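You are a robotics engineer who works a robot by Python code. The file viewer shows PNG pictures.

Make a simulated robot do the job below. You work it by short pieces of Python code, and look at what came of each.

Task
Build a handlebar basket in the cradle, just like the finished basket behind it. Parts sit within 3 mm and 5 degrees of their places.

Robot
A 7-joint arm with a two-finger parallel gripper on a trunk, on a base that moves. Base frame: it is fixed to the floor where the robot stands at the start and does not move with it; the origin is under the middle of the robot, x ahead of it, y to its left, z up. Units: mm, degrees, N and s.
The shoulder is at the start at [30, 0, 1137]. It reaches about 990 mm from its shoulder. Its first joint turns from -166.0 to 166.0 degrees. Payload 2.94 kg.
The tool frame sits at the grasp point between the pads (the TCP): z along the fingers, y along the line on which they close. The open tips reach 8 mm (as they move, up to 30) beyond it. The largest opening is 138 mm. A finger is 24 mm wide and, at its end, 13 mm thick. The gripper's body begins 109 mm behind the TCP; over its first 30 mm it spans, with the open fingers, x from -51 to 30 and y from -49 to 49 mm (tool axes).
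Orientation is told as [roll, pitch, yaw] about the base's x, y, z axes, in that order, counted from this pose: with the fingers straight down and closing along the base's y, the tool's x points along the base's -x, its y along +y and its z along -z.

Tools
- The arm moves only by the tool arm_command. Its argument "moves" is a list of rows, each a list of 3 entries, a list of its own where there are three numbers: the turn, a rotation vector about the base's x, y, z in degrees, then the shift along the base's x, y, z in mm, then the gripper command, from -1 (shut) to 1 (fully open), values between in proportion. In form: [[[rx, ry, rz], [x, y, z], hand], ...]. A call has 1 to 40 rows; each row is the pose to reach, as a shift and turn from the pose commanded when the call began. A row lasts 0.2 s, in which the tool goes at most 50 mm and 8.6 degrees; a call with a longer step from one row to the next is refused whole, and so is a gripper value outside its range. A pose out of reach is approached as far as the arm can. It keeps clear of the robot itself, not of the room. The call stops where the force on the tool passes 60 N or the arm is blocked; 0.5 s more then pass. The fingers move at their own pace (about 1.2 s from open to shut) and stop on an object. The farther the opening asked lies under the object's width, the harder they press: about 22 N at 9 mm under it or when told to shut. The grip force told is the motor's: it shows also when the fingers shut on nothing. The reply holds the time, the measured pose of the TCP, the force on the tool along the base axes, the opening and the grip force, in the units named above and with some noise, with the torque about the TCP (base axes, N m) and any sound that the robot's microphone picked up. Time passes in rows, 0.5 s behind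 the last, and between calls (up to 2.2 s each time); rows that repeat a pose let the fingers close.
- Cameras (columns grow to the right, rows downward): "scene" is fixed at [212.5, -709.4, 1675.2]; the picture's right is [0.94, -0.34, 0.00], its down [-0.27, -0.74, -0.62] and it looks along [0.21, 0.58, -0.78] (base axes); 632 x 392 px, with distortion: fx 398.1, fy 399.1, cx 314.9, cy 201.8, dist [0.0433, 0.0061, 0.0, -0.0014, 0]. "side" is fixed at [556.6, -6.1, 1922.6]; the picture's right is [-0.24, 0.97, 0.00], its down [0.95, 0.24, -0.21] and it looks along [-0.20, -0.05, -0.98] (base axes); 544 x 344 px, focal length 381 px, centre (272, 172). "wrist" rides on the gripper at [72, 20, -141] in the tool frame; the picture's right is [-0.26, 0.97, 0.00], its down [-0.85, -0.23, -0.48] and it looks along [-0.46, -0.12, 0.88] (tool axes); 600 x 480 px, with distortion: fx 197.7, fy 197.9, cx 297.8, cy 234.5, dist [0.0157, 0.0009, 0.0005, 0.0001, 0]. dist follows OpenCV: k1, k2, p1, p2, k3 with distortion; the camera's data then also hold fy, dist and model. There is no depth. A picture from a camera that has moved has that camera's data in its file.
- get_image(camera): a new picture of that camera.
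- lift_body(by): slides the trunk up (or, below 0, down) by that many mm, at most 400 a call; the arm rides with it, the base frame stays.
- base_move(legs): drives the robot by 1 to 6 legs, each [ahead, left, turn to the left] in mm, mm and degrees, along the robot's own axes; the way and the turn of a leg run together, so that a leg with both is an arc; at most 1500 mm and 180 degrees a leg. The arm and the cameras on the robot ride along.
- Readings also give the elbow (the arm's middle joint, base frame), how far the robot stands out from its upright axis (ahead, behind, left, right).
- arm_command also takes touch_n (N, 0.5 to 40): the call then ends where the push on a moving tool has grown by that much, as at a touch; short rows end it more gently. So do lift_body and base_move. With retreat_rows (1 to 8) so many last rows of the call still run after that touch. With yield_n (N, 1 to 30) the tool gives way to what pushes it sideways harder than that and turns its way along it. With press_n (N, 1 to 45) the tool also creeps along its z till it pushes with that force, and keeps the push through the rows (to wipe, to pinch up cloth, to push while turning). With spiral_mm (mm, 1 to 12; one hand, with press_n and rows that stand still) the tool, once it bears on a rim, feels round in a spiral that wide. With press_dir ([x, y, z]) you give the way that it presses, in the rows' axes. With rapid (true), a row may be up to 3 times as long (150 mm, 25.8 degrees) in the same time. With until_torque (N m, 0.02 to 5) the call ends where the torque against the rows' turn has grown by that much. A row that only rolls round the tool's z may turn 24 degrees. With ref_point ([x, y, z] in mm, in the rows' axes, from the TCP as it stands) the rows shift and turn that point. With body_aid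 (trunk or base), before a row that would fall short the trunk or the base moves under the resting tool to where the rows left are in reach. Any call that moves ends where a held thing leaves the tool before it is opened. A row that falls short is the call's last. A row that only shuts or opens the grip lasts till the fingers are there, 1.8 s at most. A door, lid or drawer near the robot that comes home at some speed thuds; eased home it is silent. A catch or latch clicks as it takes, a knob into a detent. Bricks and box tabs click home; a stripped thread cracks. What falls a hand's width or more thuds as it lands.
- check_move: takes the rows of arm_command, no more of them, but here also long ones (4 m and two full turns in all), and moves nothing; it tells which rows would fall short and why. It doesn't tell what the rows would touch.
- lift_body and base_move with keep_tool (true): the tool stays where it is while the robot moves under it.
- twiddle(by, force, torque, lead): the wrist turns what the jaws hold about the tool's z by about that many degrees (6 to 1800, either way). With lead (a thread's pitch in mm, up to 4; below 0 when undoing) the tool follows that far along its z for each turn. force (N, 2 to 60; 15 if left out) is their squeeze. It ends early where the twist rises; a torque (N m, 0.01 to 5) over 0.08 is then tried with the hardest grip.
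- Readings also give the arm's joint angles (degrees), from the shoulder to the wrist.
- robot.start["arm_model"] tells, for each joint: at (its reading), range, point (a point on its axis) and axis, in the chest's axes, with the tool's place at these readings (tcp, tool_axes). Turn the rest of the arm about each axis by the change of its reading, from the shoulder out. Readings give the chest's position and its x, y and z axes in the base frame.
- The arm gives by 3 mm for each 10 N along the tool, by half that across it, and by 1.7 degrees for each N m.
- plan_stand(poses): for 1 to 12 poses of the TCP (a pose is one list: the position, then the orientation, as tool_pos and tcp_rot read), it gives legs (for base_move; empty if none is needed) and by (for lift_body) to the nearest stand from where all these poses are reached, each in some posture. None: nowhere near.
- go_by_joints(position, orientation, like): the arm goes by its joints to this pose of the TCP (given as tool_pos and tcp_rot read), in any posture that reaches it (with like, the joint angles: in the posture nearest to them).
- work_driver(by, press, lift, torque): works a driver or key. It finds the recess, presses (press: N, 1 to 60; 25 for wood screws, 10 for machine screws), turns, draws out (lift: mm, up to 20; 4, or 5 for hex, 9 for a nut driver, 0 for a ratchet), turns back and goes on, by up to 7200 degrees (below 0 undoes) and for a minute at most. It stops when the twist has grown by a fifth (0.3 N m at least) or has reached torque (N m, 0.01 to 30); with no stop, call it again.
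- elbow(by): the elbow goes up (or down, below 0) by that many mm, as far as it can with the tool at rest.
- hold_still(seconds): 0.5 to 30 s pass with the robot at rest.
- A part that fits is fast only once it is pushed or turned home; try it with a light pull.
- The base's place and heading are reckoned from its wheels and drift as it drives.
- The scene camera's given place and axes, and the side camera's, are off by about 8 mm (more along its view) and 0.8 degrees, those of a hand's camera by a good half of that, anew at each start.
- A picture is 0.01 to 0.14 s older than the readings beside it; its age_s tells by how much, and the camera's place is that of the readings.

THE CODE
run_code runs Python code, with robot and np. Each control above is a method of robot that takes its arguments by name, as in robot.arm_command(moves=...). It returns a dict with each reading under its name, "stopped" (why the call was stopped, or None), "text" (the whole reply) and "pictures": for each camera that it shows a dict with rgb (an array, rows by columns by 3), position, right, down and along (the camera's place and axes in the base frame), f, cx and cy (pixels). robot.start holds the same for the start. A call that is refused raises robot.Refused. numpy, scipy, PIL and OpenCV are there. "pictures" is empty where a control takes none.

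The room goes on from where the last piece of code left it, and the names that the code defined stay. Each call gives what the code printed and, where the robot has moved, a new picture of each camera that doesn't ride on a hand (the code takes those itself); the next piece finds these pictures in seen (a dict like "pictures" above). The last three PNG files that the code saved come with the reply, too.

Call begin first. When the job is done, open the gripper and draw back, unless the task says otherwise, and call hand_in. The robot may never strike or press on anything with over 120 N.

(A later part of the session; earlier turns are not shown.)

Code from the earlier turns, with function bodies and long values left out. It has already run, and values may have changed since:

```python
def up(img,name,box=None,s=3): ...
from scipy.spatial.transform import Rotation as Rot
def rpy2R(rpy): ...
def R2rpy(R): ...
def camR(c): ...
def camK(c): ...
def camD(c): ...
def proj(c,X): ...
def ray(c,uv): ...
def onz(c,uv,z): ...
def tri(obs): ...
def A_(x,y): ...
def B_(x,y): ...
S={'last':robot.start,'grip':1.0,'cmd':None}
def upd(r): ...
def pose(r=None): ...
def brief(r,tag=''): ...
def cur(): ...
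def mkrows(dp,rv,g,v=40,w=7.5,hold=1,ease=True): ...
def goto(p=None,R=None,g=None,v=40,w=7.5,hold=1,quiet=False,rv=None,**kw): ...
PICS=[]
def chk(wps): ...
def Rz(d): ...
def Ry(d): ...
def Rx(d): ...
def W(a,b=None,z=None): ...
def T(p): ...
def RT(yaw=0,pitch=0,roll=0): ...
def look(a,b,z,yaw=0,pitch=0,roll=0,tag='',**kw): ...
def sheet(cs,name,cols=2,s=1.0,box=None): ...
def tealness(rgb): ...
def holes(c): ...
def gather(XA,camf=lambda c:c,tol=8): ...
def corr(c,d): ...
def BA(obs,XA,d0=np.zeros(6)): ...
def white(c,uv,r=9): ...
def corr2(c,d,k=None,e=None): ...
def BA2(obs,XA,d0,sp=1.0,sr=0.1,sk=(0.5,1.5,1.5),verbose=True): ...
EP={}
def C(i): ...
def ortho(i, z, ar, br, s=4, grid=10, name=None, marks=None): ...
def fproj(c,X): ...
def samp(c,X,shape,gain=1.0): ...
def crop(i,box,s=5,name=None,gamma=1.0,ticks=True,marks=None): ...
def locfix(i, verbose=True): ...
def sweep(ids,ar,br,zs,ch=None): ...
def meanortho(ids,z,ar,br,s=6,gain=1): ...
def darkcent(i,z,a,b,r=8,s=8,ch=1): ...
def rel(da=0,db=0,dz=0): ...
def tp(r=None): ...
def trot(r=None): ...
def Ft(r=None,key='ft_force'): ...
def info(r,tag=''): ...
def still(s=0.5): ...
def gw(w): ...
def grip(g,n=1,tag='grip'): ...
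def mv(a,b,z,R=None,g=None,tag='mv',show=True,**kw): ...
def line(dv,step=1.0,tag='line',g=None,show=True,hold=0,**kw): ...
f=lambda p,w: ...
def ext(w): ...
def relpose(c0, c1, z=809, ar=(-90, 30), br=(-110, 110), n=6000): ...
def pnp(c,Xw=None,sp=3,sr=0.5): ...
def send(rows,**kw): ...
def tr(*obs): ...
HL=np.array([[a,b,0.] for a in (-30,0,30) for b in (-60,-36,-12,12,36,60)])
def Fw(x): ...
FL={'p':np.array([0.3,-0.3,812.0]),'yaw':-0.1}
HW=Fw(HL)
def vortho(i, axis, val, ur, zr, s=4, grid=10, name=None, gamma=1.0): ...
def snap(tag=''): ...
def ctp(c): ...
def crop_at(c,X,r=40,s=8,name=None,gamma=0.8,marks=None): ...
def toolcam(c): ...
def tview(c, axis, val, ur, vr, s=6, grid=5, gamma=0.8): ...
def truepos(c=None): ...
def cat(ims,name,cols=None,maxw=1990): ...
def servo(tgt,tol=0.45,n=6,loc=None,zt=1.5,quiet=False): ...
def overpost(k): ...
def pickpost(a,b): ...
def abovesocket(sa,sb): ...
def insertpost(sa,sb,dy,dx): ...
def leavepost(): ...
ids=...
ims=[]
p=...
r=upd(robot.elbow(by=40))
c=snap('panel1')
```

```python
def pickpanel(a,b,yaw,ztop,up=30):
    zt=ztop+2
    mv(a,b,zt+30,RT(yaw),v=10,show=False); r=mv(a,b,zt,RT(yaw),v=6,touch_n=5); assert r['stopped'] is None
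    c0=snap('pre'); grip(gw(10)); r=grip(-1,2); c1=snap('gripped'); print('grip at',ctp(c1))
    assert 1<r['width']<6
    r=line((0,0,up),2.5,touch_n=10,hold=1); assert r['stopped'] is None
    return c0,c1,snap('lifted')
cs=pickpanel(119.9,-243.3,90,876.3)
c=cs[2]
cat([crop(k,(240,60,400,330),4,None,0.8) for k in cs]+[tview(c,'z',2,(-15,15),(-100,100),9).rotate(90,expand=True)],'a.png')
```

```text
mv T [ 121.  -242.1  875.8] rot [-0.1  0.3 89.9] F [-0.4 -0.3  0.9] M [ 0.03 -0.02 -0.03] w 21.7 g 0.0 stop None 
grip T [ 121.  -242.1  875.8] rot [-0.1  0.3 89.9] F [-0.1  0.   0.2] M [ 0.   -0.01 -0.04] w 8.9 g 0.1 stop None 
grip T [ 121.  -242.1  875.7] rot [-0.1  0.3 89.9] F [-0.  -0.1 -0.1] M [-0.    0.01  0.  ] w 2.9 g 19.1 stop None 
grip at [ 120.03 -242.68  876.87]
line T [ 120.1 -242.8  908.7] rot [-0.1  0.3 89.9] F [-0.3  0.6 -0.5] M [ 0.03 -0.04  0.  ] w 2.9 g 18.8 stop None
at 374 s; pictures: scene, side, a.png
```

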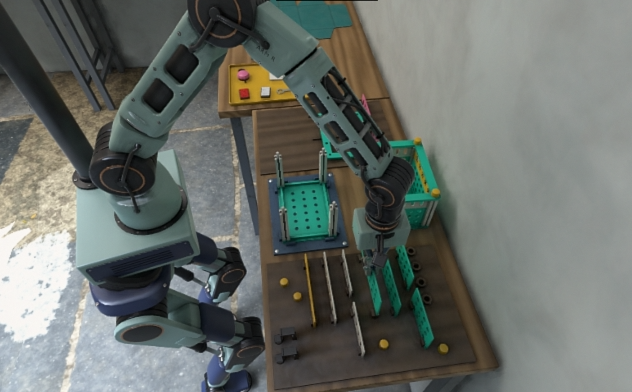

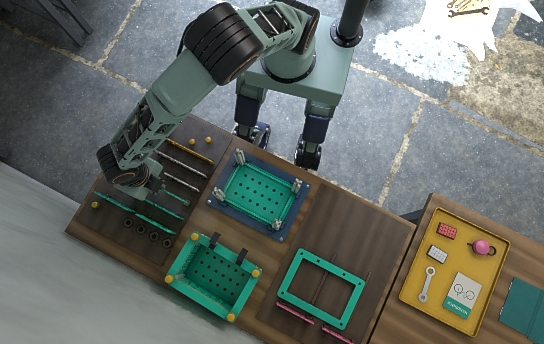

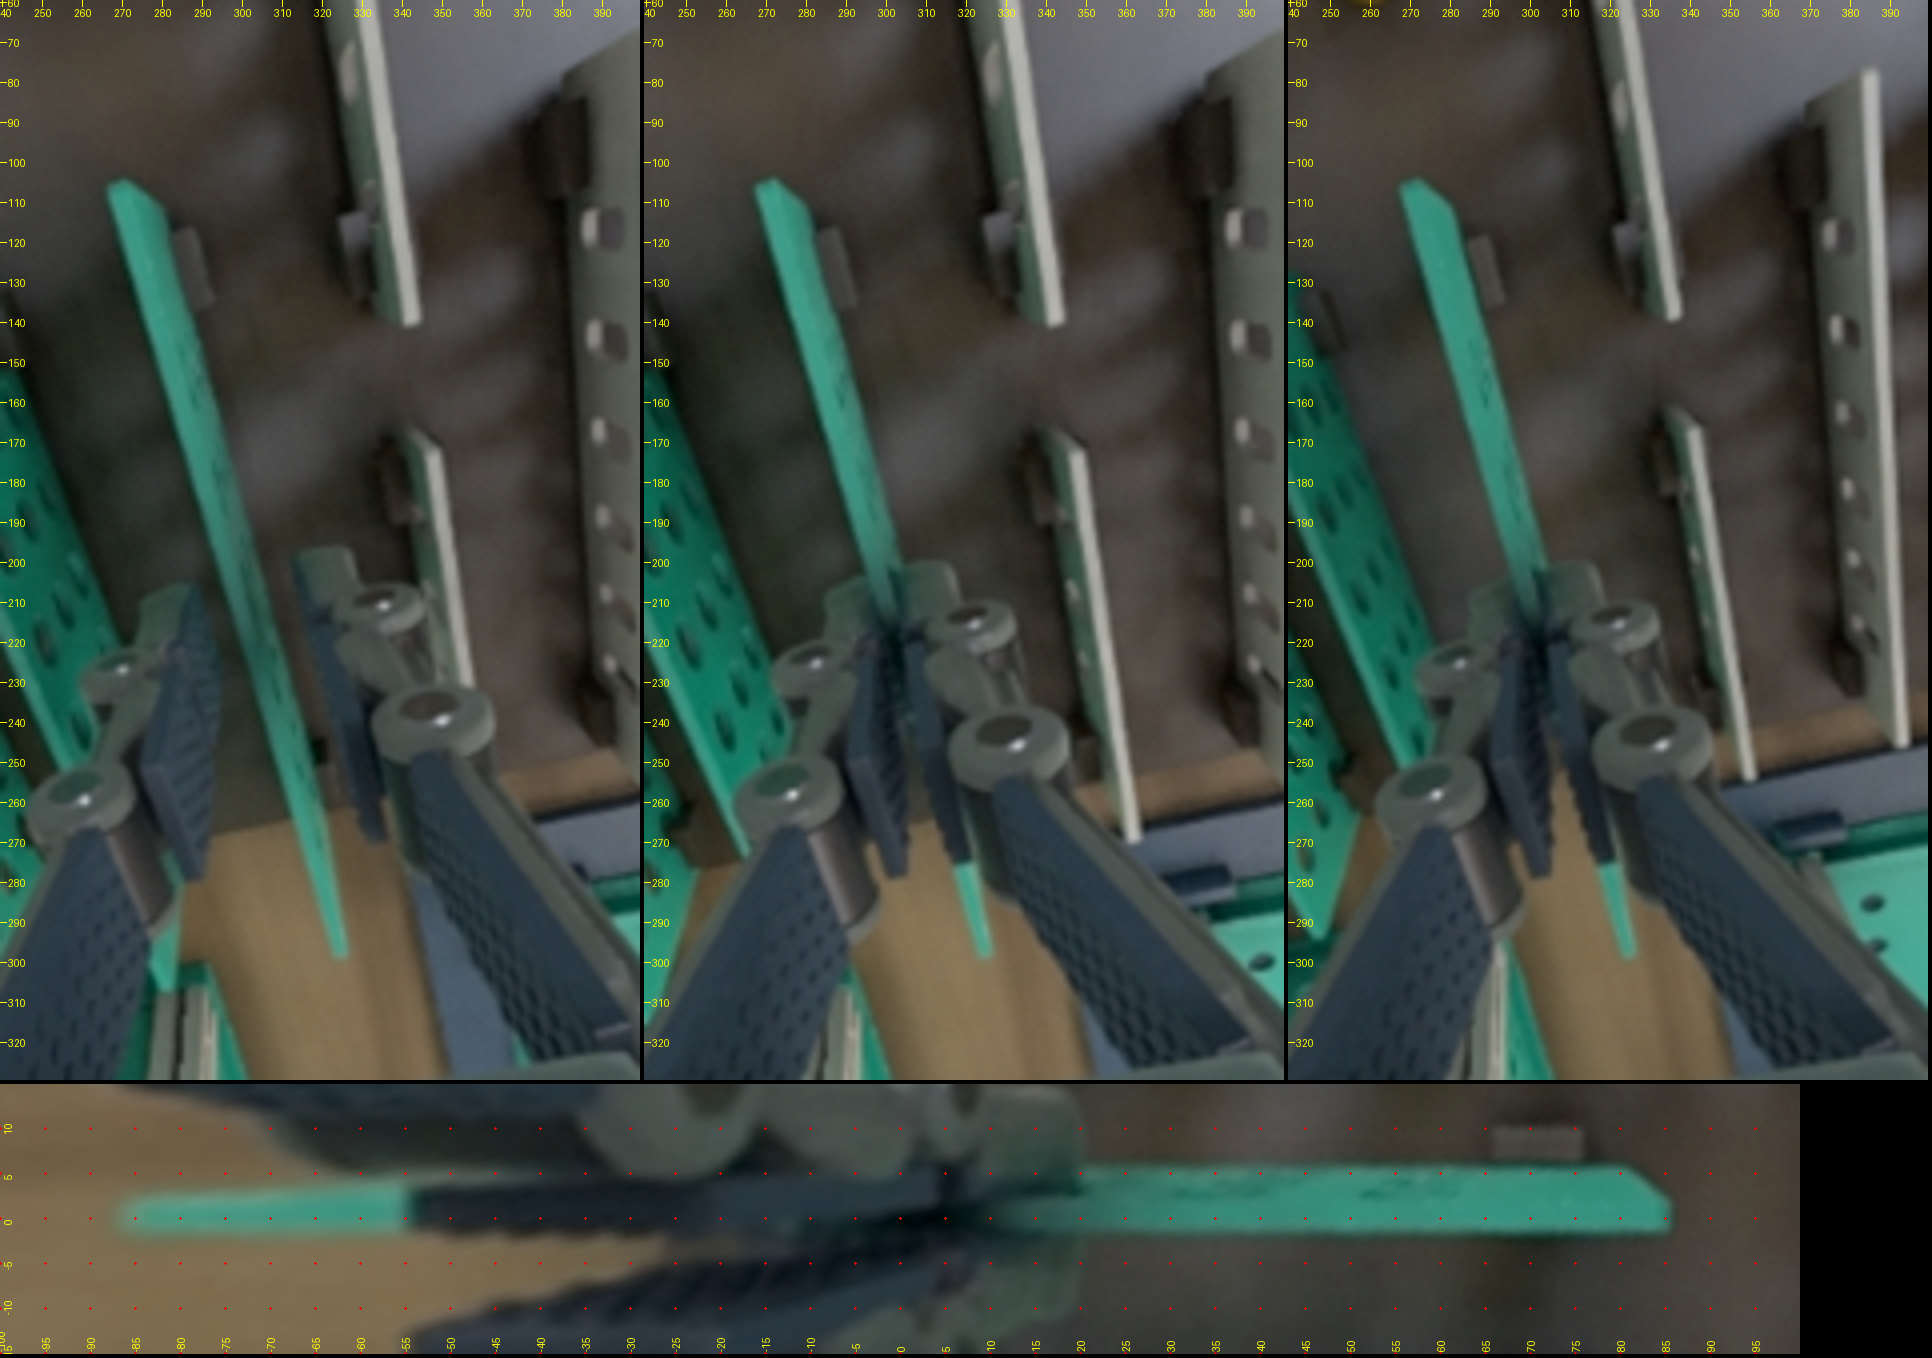

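```python
mv(120,-243,1040,RT(90),v=25,show=False); mv(60.3,-0.35,1040,RT(89.9),v=25,show=False); mv(60.3,-0.35,1023,RT(89.9),v=8)
servo([60.3,-0.35,1023]); c=PICS[-1]
cat([crop(c,(200,60,420,330),4,None,0.8),ortho(c['id'],950,(45,75),(-110,110),9,5)],'a.png',1)
```

```text
mv T [  60.4    0.3 1023.6] rot [ 0.2 -0.1 90. ] F [-0.5  0.3 -0.5] M [ 0.   -0.02 -0.02] w 2.9 g 18.8 stop None 
  servo [  60.89    0.62 1022.55] 17 0.05 err [-0.59 -0.97  0.45]
  servo [  60.85   -0.14 1022.  ] 18 0.05 err [-0.55 -0.21  1.  ]
  servo [  59.71    0.46 1022.24] 18 0.07 err [ 0.59 -0.81  0.76]
  servo [  59.37   -1.14 1023.43] 18 0.08 err [ 0.93  0.79 -0.43]
  servo [  60.49   -0.12 1023.06] 17 0.04 err [-0.19 -0.23 -0.06]
at 382 s; pictures: scene, side, a.png
```

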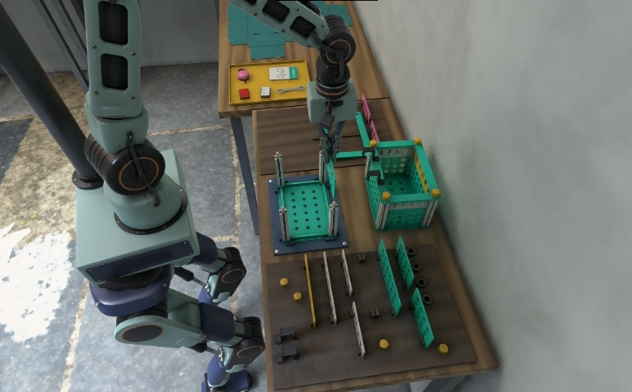

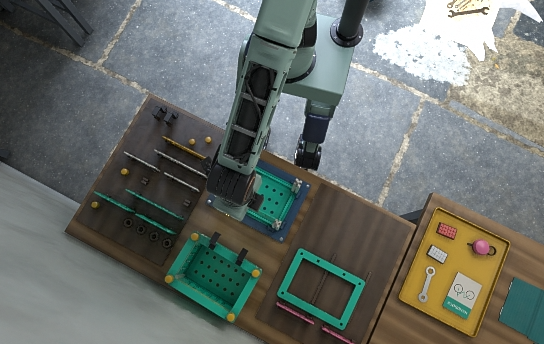

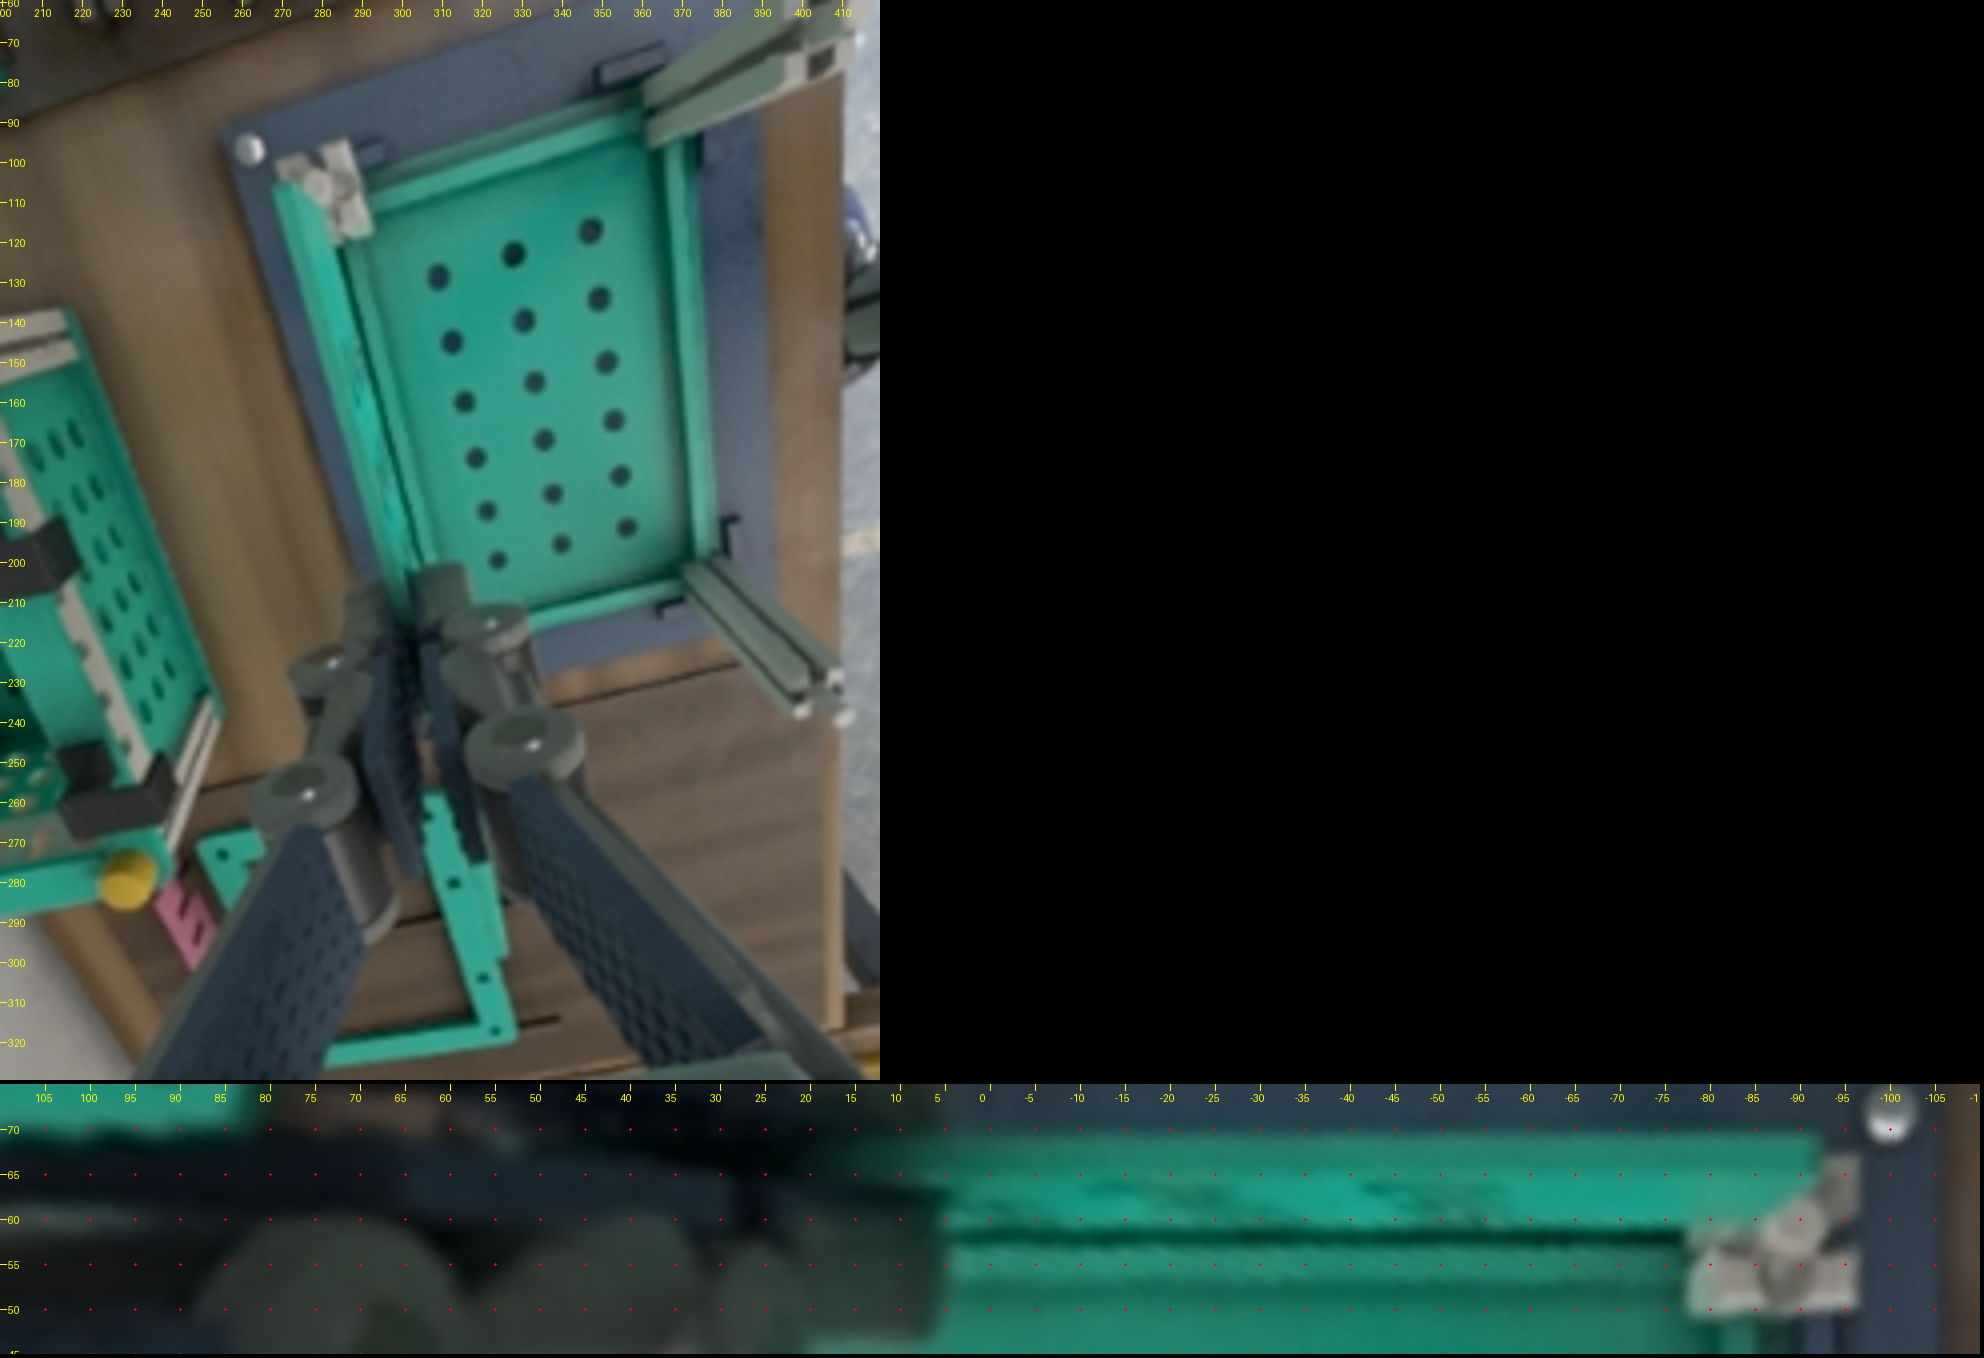

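```python
line((-0.7,0,-16),1.0,touch_n=3)
c=snap('p'); print(truepos(c)); i1=ortho(c['id'],933,(45,75),(-110,-60),12,5)
r=line((0,0,-16),0.6,touch_n=3)
c=snap('p'); print(truepos(c)); i2=ortho(c['id'],931,(45,75),(-110,-60),12,5)
cat([i1,i2],'a.png')
```

```text
line T [  62.1   -1.2 1006.1] rot [ 0.1 -0.1 90. ] F [-0.7 -0.1 -0.4] M [0.01 0.   0.01] w 2.9 g 19.0 stop None 
(array([  60.48,   -0.87, 1006.53]), 18, np.float64(0.05))
line T [ 60.2  -1.1 991.2] rot [ 0.1 -0.1 90. ] F [ 0.4  0.2 -0.6] M [ 0.01 -0.04 -0.02] w 2.9 g 19.5 stop None 
(array([ 60.73,  -0.7 , 990.9 ]), 17, np.float64(0.04))
at 392 s; pictures: scene, side, a.png
```

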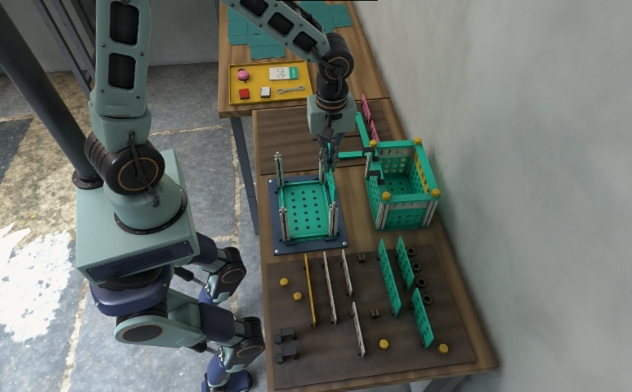

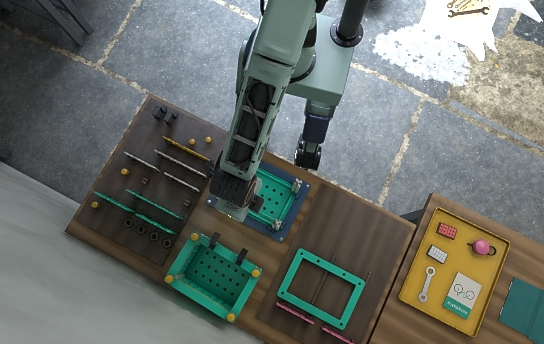

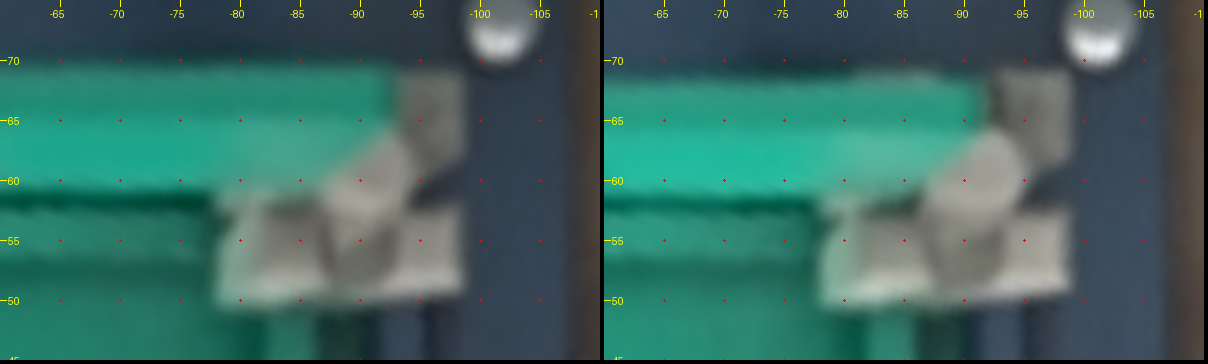

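```python
r=line((0,0,-93),2.5,touch_n=5)
if r['stopped'] is None:
    r=line((0,0,-12),0.5,touch_n=5)
c=snap('p'); print(truepos(c))
crop(c,(150,40,480,330),4,'a.png',0.8)
```

```text
line T [ 59.5  -0.2 896.5] rot [ 0.1 -0.1 90. ] F [-0.2 -0.5  0.2] M [-0.02  0.04  0.01] w 2.9 g 18.9 stop None heard: pop, pop
line T [ 59.3  -1.7 891.1] rot [ 0.1  0.2 90. ] F [-0.   0.2  0.5] M [-0.09 -0.01 -0.03] w 2.9 g 18.7 stop stopped in row 18: the force on the tool changed by as much as was asked; the commanded pose now lies on the row's line, as far along as the tool got 
(array([ 60.06,  -0.72, 891.33]), 16, np.float64(0.04))
at 404 s; pictures: scene, side, a.png
```

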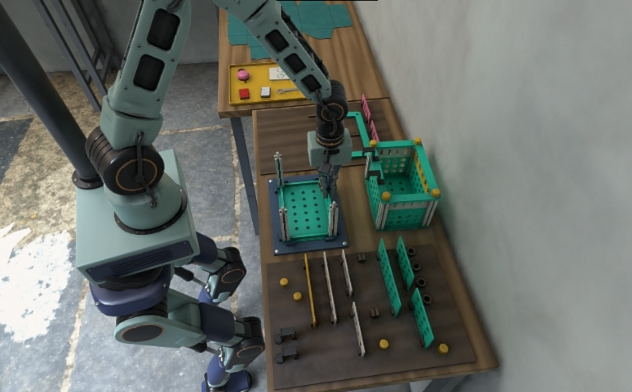

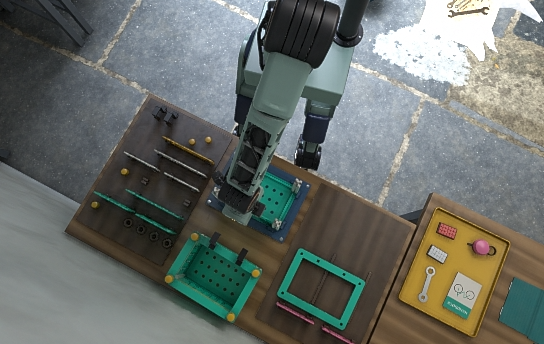

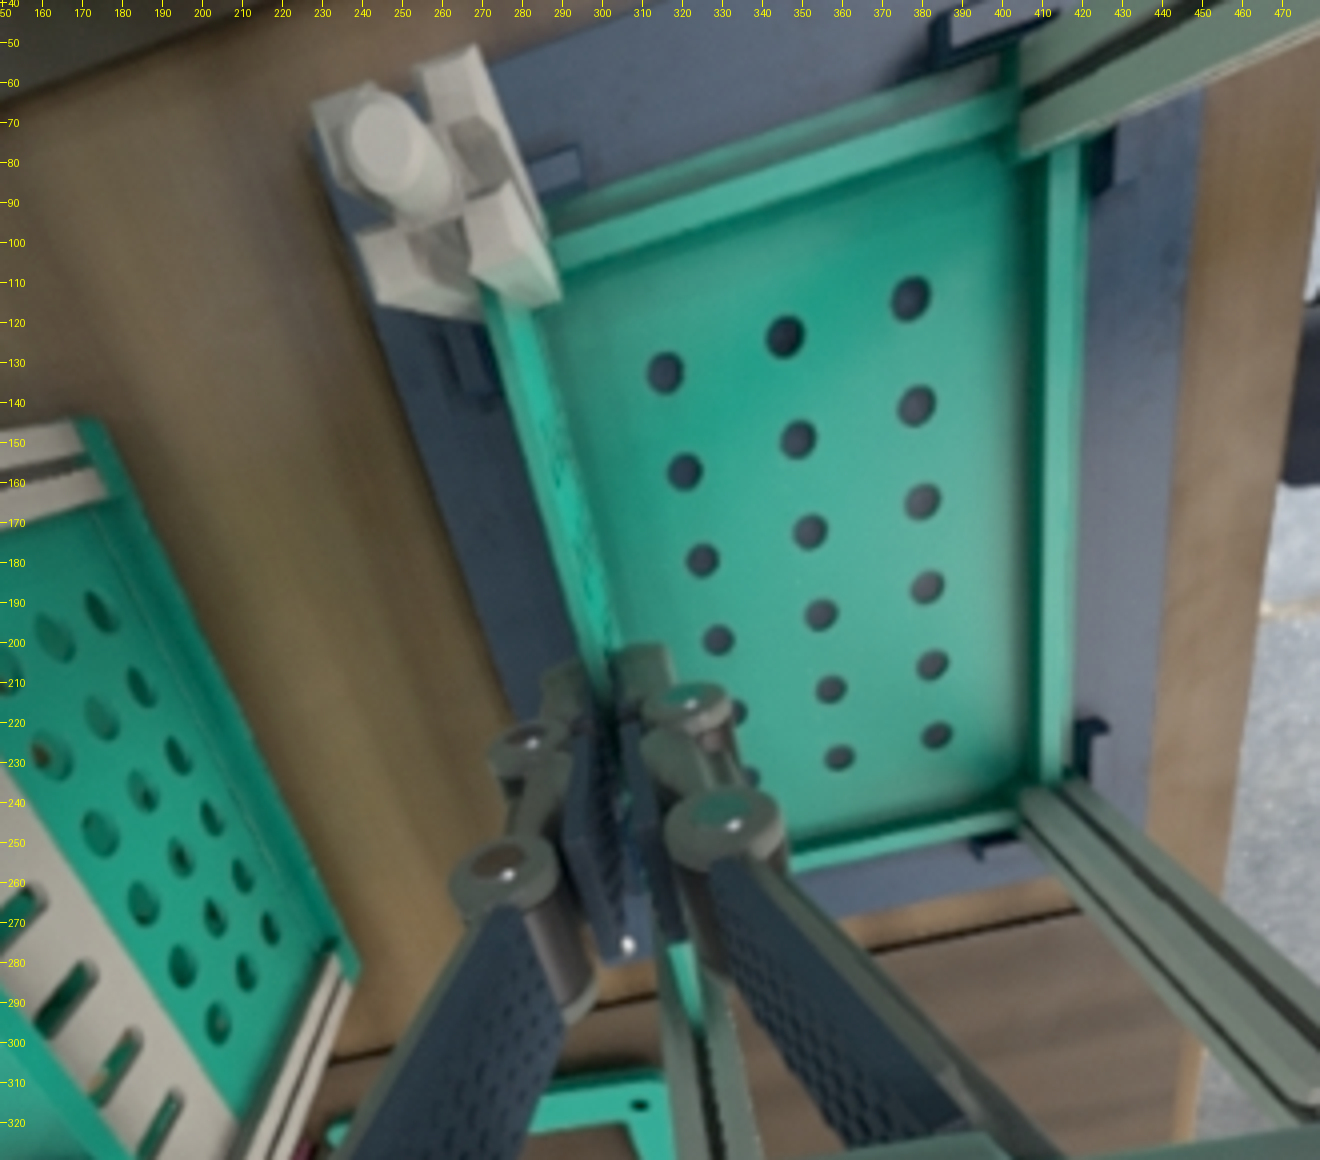

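```python
i0=ortho(c['id'],931,(45,75),(-105,-75),10,5); i1=ortho(c['id'],948,(45,75),(-105,-75),10,5)
grip(gw(22),2); line((0,0,60),10,touch_n=5); mv(60,0,1000,RT(90),show=False)
ids2=[]
for a,b,y in ((0,40,90),(40,0,15),(0,-40,-75)):
    c=look(a,b,1000,y,g=1.0); print(truepos(c)); ids2.append(c['id'])
ims=[i0,i1]
for sa,sb in ((60,90),(60,-90),(-60,90),(-60,-90)):
    p=T(Fw([sa,sb,0])); ar=(p[0]-12,p[0]+12);br=(p[1]-12,p[1]+12)
    for k in range(3):
        ims.append(ortho(ids[k],948,ar,br,10,5)); ims.append(ortho(ids2[k],948,ar,br,10,5))
cat(ims[2:],'a.png',6); cat(ims[:2],'b.png')
```

```text
grip T [ 59.3  -1.7 891. ] rot [ 0.1  0.2 89.9] F [0.1 0.2 0.2] M [ 0.01 -0.01  0.03] w 22.0 g 0.0 stop None 
line T [ 61.2  -1.3 951.3] rot [ 0.1  0.2 89.9] F [-0.9  0.5 -0.7] M [0.02 0.02 0.01] w 22.0 g 0.0 stop None 
123  T [  1.58  39.83 998.2 ] [0.0, 0.1, 77.9] err [ 1.51 -0.51 -1.8 ] q [-29.0, 9.1, -23.1, 125.3, 5.0, 46.5, -75.3]
(array([  1.25,  40.56, 999.2 ]), 18, np.float64(0.05))
124  T [  40.22    0.86 1000.1 ] [-0.1, 0.1, 2.3] err [0.4  0.79 0.1 ] q [-33.2, 14.4, -37.1, 120.5, 11.5, 48.4, -13.2]
(array([  39.7 ,   -0.25, 1000.28]), 18, np.float64(0.05))
125  T [ -0.71 -40.05 999.4 ] [0.1, 0.2, -87.0] err [-0.7  0.1 -0.6] q [-47.5, 9.5, -56.2, 128.9, 11.2, 46.4, 70.9]
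(array([ -0.69, -40.01, 999.66]), 18, np.float64(0.04))
at 418 s; pictures: scene, side, a.png, b.png
```

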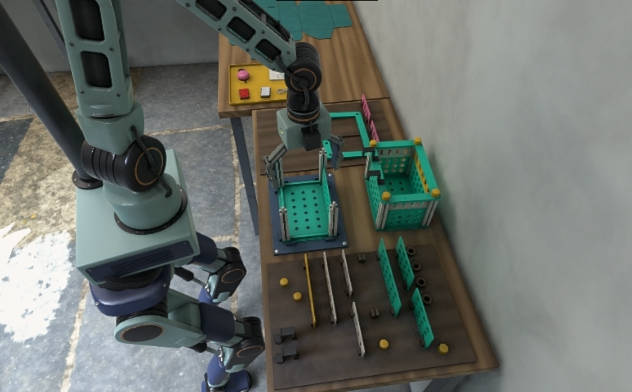

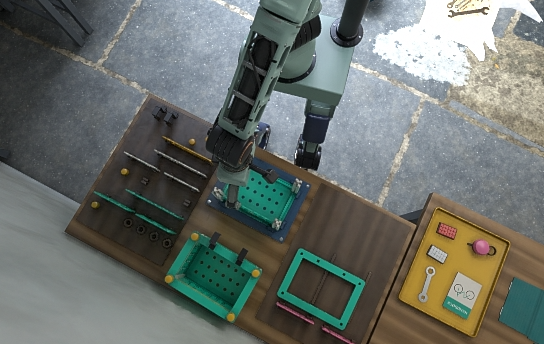

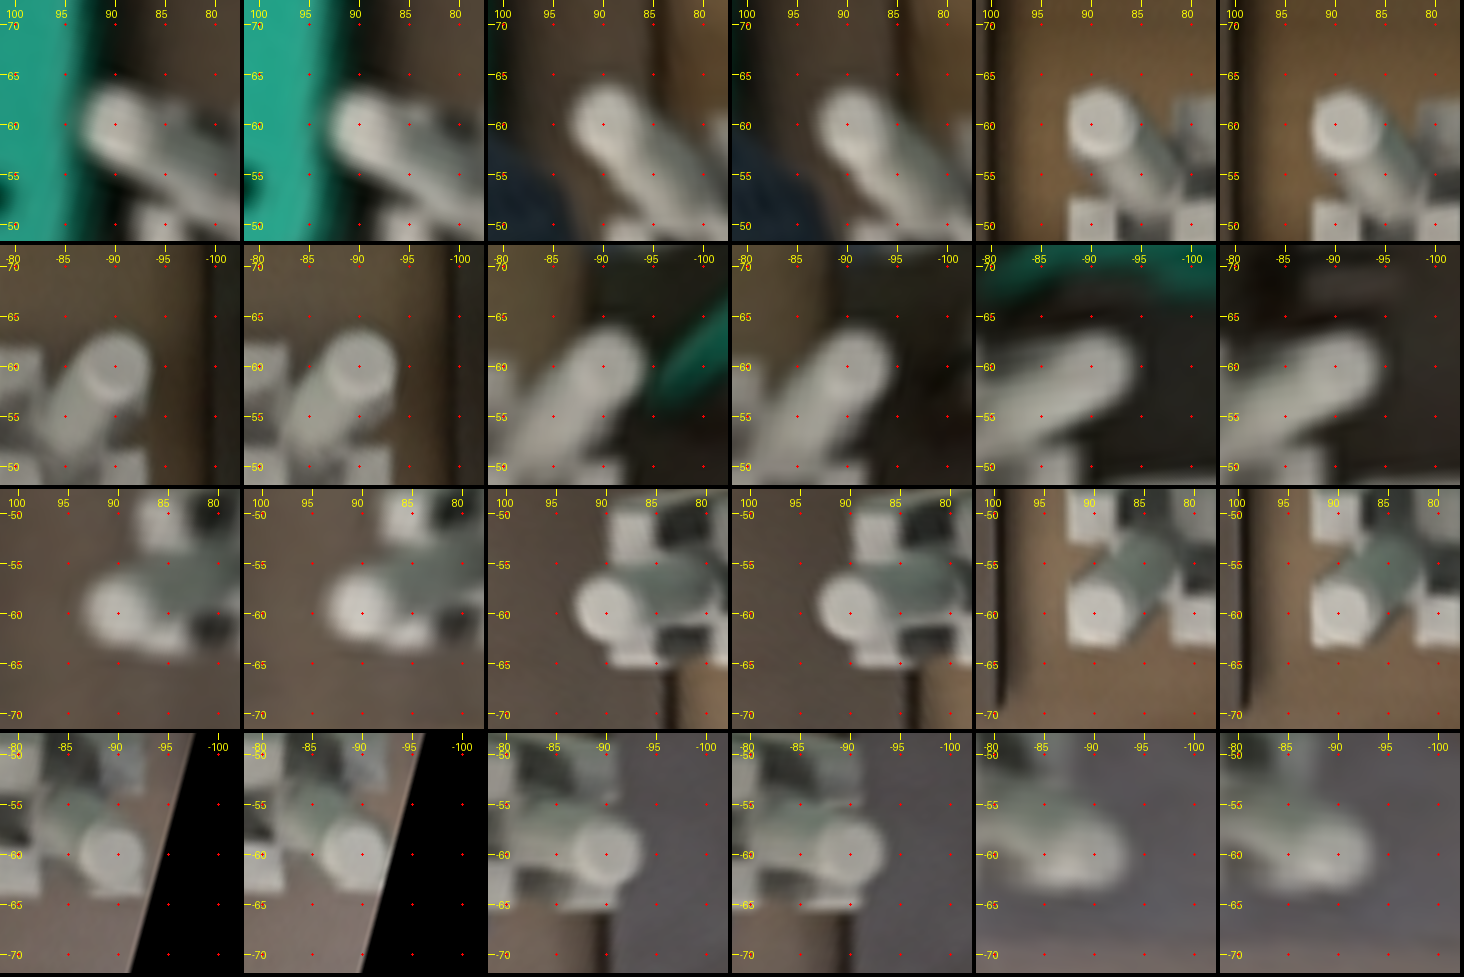

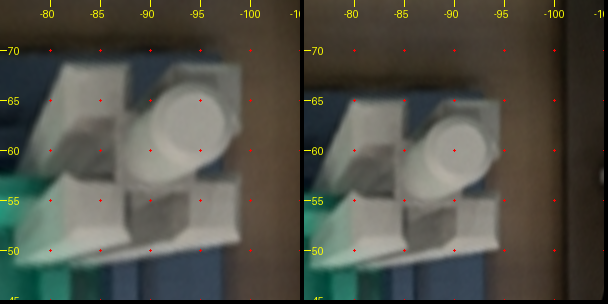

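```python
p=T(Fw([60,-90,0]))
mv(0,-40,1000,RT(-75),g=gw(40),show=False); mv(p[0]-0.7,p[1]+0.3,1000,RT(-90),show=False); mv(p[0]-0.7,p[1]+0.3,960,RT(-90),v=12,show=False); mv(p[0]-0.7,p[1]+0.3,936,RT(-90),v=6,touch_n=5)
servo([p[0]-0.6,p[1]+0.3,936])
grip(gw(22)); grip(gw(10),2)
c0=snap('pull0'); print(truepos(c0),EP[c0['id']]); info(still(1))
r=line((0,0,3.5),0.5,touch_n=6,hold=2); info(still(1))
c1=snap('pull1'); print(pnp(c1,sr=2), ctp(c1))
cat([crop(k,(180,60,380,260),4,None,0.8) for k in (c0,c1)],'a.png')
```

```text
mv T [ 58.3 -90.5 936.6] rot [  0.3   0.  -89.9] F [-1.  -0.  -1.3] M [0.02 0.03 0.  ] w 40.1 g 0.1 stop None 
  servo [ 59.16 -90.3  936.27] 18 0.04 err [ 0.38  0.19 -0.27]
grip T [ 58.2 -90.5 936.6] rot [  0.3   0.  -89.9] F [-0.2  0.2  0.3] M [ 0.    0.   -0.01] w 21.8 g 0.3 stop None 
grip T [ 58.2 -90.5 936.6] rot [  0.3   0.  -89.9] F [-0.2 -0.1  0.1] M [-0.01 -0.    0.  ] w 18.0 g 17.9 stop None 
(array([ 59.1 , -90.33, 936.25]), 17, np.float64(0.04)) [ 1.12  0.73 -0.3  -0.09 -0.09  0.22]
 T [ 58.2 -90.5 936.6] rot [  0.3   0.  -89.9] F [0.1 0.2 0.1] M [ 0.01 -0.01  0.02] w 18.0 g 18.3 stop None 
line T [ 59.3 -90.9 937.4] rot [  0.2   0.  -89.9] F [-0.5  0.6 -0.6] M [0.02 0.05 0.  ] w 18.0 g 18.2 stop None 
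 T [ 59.3 -90.9 937.4] rot [  0.2   0.  -89.9] F [-0.4  0.2 -0.1] M [-0.01  0.07 -0.02] w 18.0 g 17.8 stop None 
(array([ 0.35,  2.05, -0.84, -0.25, -0.17,  0.18]), 17, np.float64(0.045273769478169835)) [ 59.34 -90.86 939.16]
at 429 s; pictures: scene, side, a.png
```

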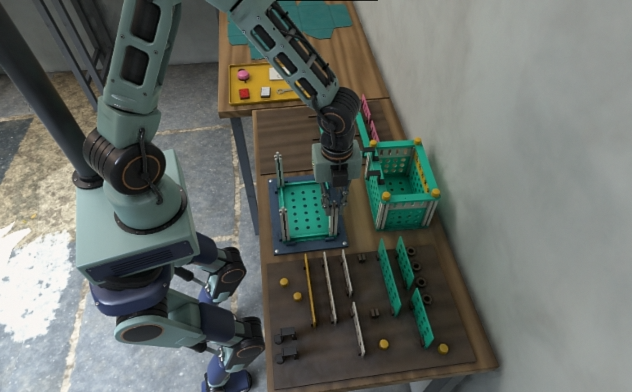

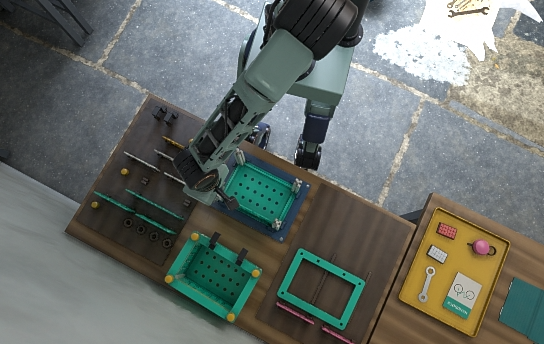

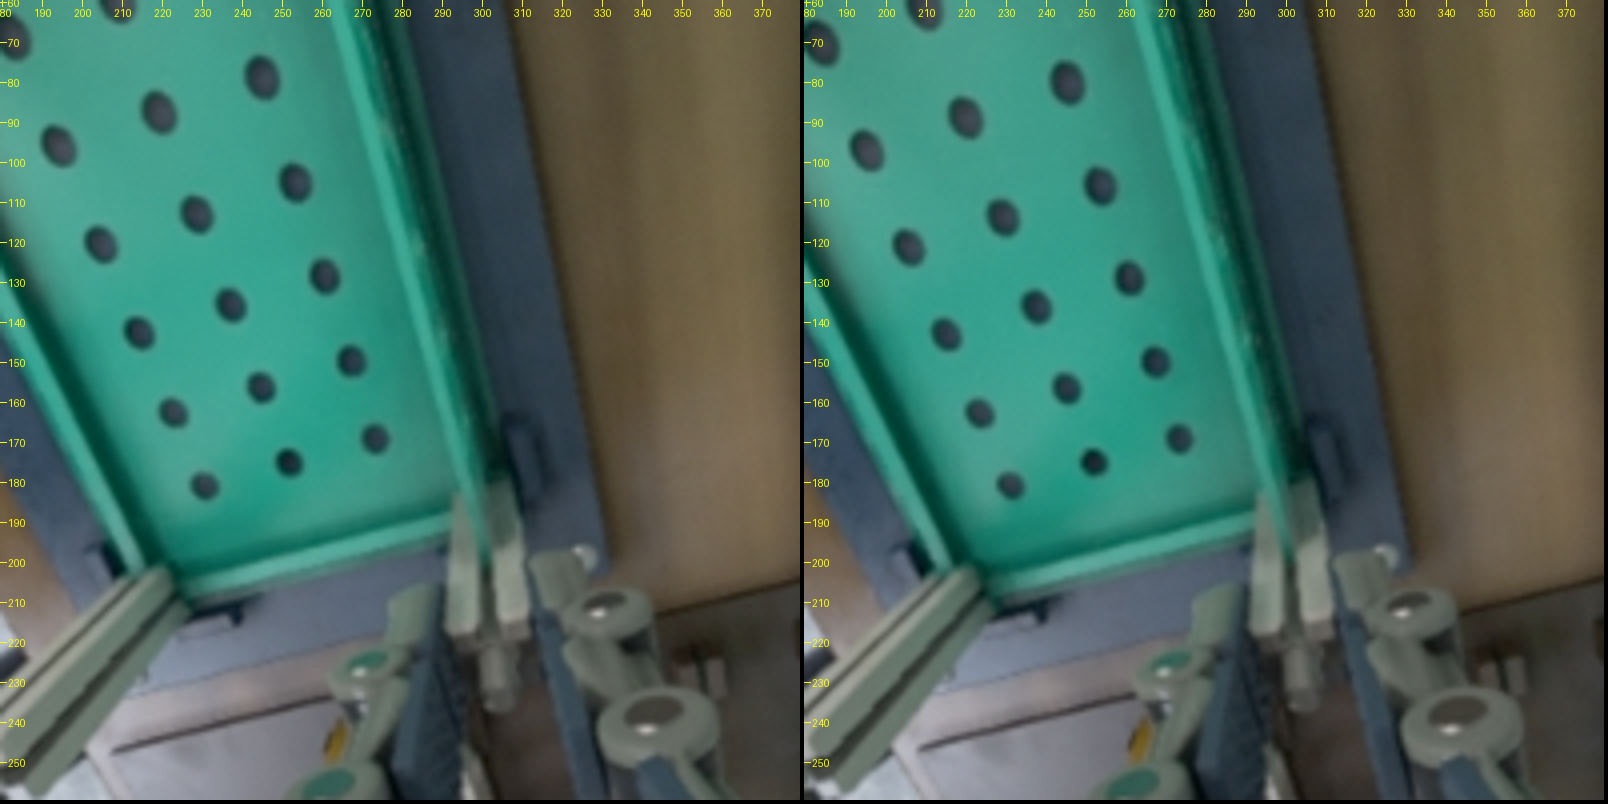

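```python
def floor_in_tool(c,pt):
    e,n,rms=pnp(c,sr=3,sp=10); R=Rot.from_rotvec(e[3:],degrees=True).as_matrix()@c['R']
    return (Fw(pt)-(c['tp']+e[:3]))@R, n
for c in (c0,c1):
    print([floor_in_tool(c,pt)[0] for pt in ([60,-90,9],[-60,-90,9],[60,90,9],[-60,90,9])])
r=line((0,0,2),0.5,touch_n=6,hold=2); info(still(2))
c2=snap('pull2'); print([floor_in_tool(c2,pt)[0] for pt in ([60,-90,9],[-60,-90,9],[60,90,9],[-60,90,9])])
```

```text
[array([  0.07,   0.33, 115.65]), array([   0.97, -119.67,  114.64]), array([180.07,   1.68, 114.95]), array([ 180.97, -118.31,  113.93])]
[array([ -0.35,  -0.08, 118.58]), array([   0.35, -120.08,  117.82]), array([179.65,   0.96, 117.99]), array([ 180.35, -119.03,  117.24])]
line T [ 60.  -90.9 941.1] rot [  0.3   0.  -89.9] F [-0.2  0.1 -0.4] M [ 0.02  0.04 -0.04] w 18.0 g 17.8 stop None 
 T [ 60.  -90.9 941.1] rot [  0.3   0.  -89.9] F [-0.2  0.2 -0.2] M [-0.01  0.02  0.  ] w 18.0 g 18.4 stop None 
[array([ -0.38,  -0.1 , 120.25]), array([   0.34, -120.09,  119.48]), array([179.61,   0.98, 119.7 ]), array([ 180.33, -119.01,  118.93])]
at 433 s; pictures: scene, side
```

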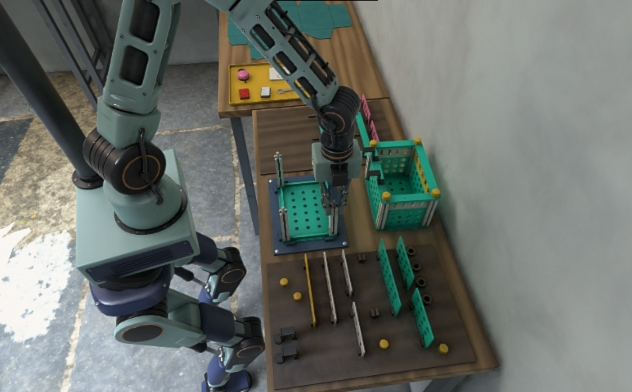

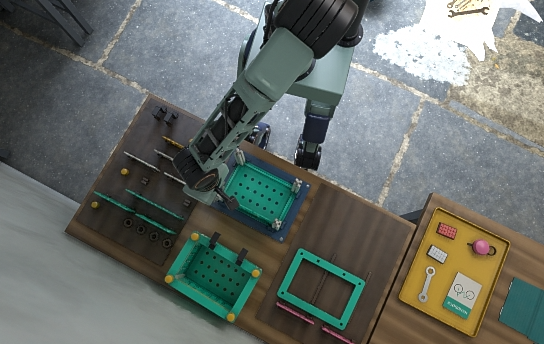

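```python
r=line((0,0,-9),0.4,touch_n=6); c=snap('p'); print(floor_in_tool(c,[60,-90,9]))
r=line((0,0,-7),0.4,touch_n=15); c=snap('p'); print(floor_in_tool(c,[60,-90,9]))
r=line((0,0,3),0.4,touch_n=5,hold=2); info(still(2))
c2=snap('pull2'); print([floor_in_tool(c2,pt)[0] for pt in ([60,-90,9],[-60,-90,9],[60,90,9],[-60,90,9])])
```

```text
line T [ 59.6 -90.  937.4] rot [  0.3   0.  -90. ] F [0.4 0.9 0.6] M [0.02 0.   0.  ] w 18.0 g 18.5 stop stopped in row 19: the force on the tool changed by as much as was asked; the commanded pose now lies on the row's line, as far along as the tool got heard: snap
(array([ -0.29,  -0.06, 115.23]), 18)
line T [ 59.8 -90.1 937.3] rot [  0.4   0.  -89.9] F [0.2 1.1 0.5] M [-0.01 -0.1  -0.01] w 18.0 g 18.2 stop stopped in row 18: the force on the tool changed by as much as was asked; the commanded pose now lies on the row's line, as far along as the tool got 
(array([ -0.29,  -0.47, 115.42]), 18)
line T [ 59.8 -90.9 937.7] rot [  0.3  -0.1 -89.9] F [-0.6  1.4 -1.9] M [-0.02 -0.08  0.02] w 18.0 g 18.1 stop None 
 T [ 59.8 -90.9 937.7] rot [  0.3   0.  -89.9] F [-0.2  1.5 -2.4] M [-0.03 -0.04 -0.01] w 18.0 g 17.7 stop None 
[array([ -0.9 ,   0.08, 115.56]), array([  -0.41, -119.92,  114.98]), array([179.1 ,   0.8 , 116.54]), array([ 179.58, -119.2 ,  115.96])]
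at 445 s; pictures: scene, side
```

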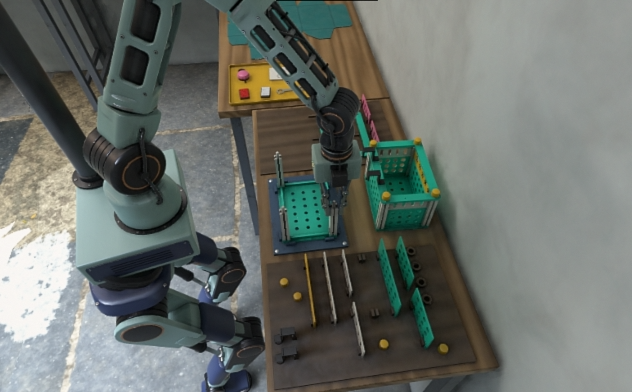

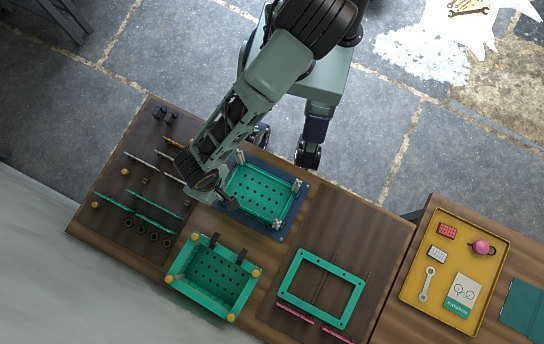

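```python
r=line((0,0,-6),0.4,touch_n=6); info(still())
grip(gw(40),2); line((0,0,60),12,touch_n=5,show=False)
def presspin(sa,sb,yaw=90,f=8,ztop=948):
    p=T(Fw([sa,sb,0])); z=ztop+ext(0)
    t=tp(); mv(t[0],t[1],max(t[2],z+30),show=False); 
    mv(p[0],p[1],z+30,RT(yaw),g=gw(2),show=False); mv(p[0],p[1],z+5,RT(yaw),v=6,show=False)
    r=line((0,0,-12),0.4,touch_n=f,tag='press %d %d'%(sa,sb)); c=snap('press'); print(truepos(c))
    line((0,0,25),6,show=False); return r
mv(30,0,1005,RT(0),show=False)
presspin(60,90,90)
```

```text
line T [ 59.5 -90.5 936.7] rot [  0.4   0.2 -90. ] F [ 0.3 -1.   0.1] M [ 0.08 -0.    0.01] w 18.0 g 18.6 stop stopped in row 14: the force on the tool changed by as much as was asked; the commanded pose now lies on the row's line, as far along as the tool got 
 T [ 59.5 -90.5 936.7] rot [  0.4   0.2 -90. ] F [0.8 0.1 0.4] M [ 0.06 -0.01  0.01] w 18.0 g 17.8 stop None 
grip T [ 59.4 -90.6 936.6] rot [  0.2   0.  -90.1] F [ 0.3 -0.2 -0. ] M [0.03 0.02 0.04] w 39.6 g 0.1 stop None 
press 60 90 T [ 61.1  89.  972.8] rot [ 0.3  0.  89.9] F [0.  0.9 1.5] M [-0.01 -0.   -0.02] w 0.0 g 15.9 stop stopped in row 20: the force on the tool changed by as much as was asked; the commanded pose now lies on the row's line, as far along as the tool got heard: snap
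(array([ 61.01,  89.79, 973.54]), 18, np.float64(0.03))
at 467 s; pictures: scene, side
```

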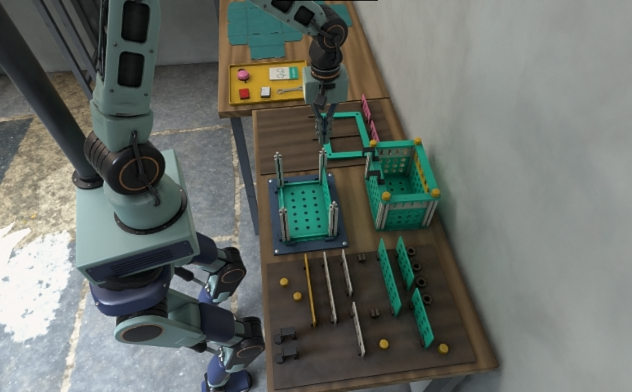

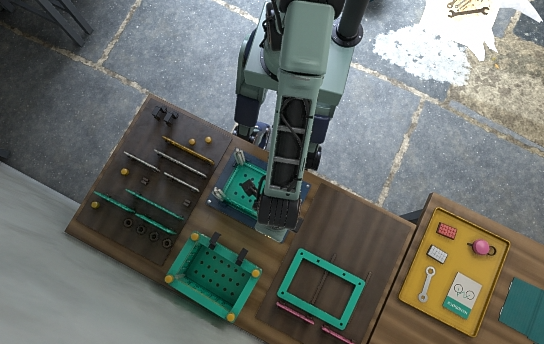

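```python
def floor_seen(c):
    e0=EP.get(c['id'],np.zeros(6)).copy(); e,n,rms=pnp(c,sr=0.5)
    Rr=Rot.from_rotvec(e[3:],degrees=True).as_matrix(); ctr=Rr.T@(Fw([0,0,0])-e[:3]-c['tp'])+c['tp']+e0[:3]
    return np.r_[T(ctr),FL['yaw']-e[5],n]
def refit_floor(views=((0,40,90),(40,0,15),(0,-40,-75)),z=1000):
    global HW
    v=[];cs=[]
    for a,b,y in views:
        mv(a,b,z,RT(y),show=False,hold=2); c=snap('floorfit'); v.append(floor_seen(c)); cs.append(c)
    v=np.array(v); print(v); m=np.average(v,axis=0,weights=v[:,4]); FL['p']=np.array([m[0],m[1],812.0]); FL['yaw']=m[3]; HW=Fw(HL); print(FL)
    for c in cs: truepos(c)
    return cs
mv(60,89,1010,RT(90),g=gw(22),show=False)
cs=refit_floor()
mv(0,-40,1030,RT(-90),show=False); mv(166,-243.3,1030,RT(-90),show=False); mv(166,-243.3,930,RT(-90),v=20)
c=snap('panel2'); print(c['id'],ctp(c),S['last']['joint angles'])
cat([ortho(c['id'],876.3,(150,180),(-340,-145),9,5),ortho(cs[1]['id'],817,(-100,100),(-130,130),3.5)],'a.png',1)
```

```text
[[ -0.09  -0.13 811.23  -0.31  18.  ]
 [ -0.28   0.04 811.49  -0.35  18.  ]
 [ -0.39  -1.57 811.39  -0.22  18.  ]]
{'p': array([ -0.25,  -0.55, 812.  ]), 'yaw': np.float64(-0.2937399151170515)}
mv T [ 165.8 -243.9  929.3] rot [  0.    0.1 -89.8] F [-0.1 -0.2 -0.2] M [-0.    0.01  0.01] w 22.0 g 0.0 stop None 
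137 [ 165.64 -243.79  930.23] [3.8, 42.9, -37.7, 93.5, 30.9, 54.5, 49.7]
at 481 s; pictures: scene, side, a.png
```

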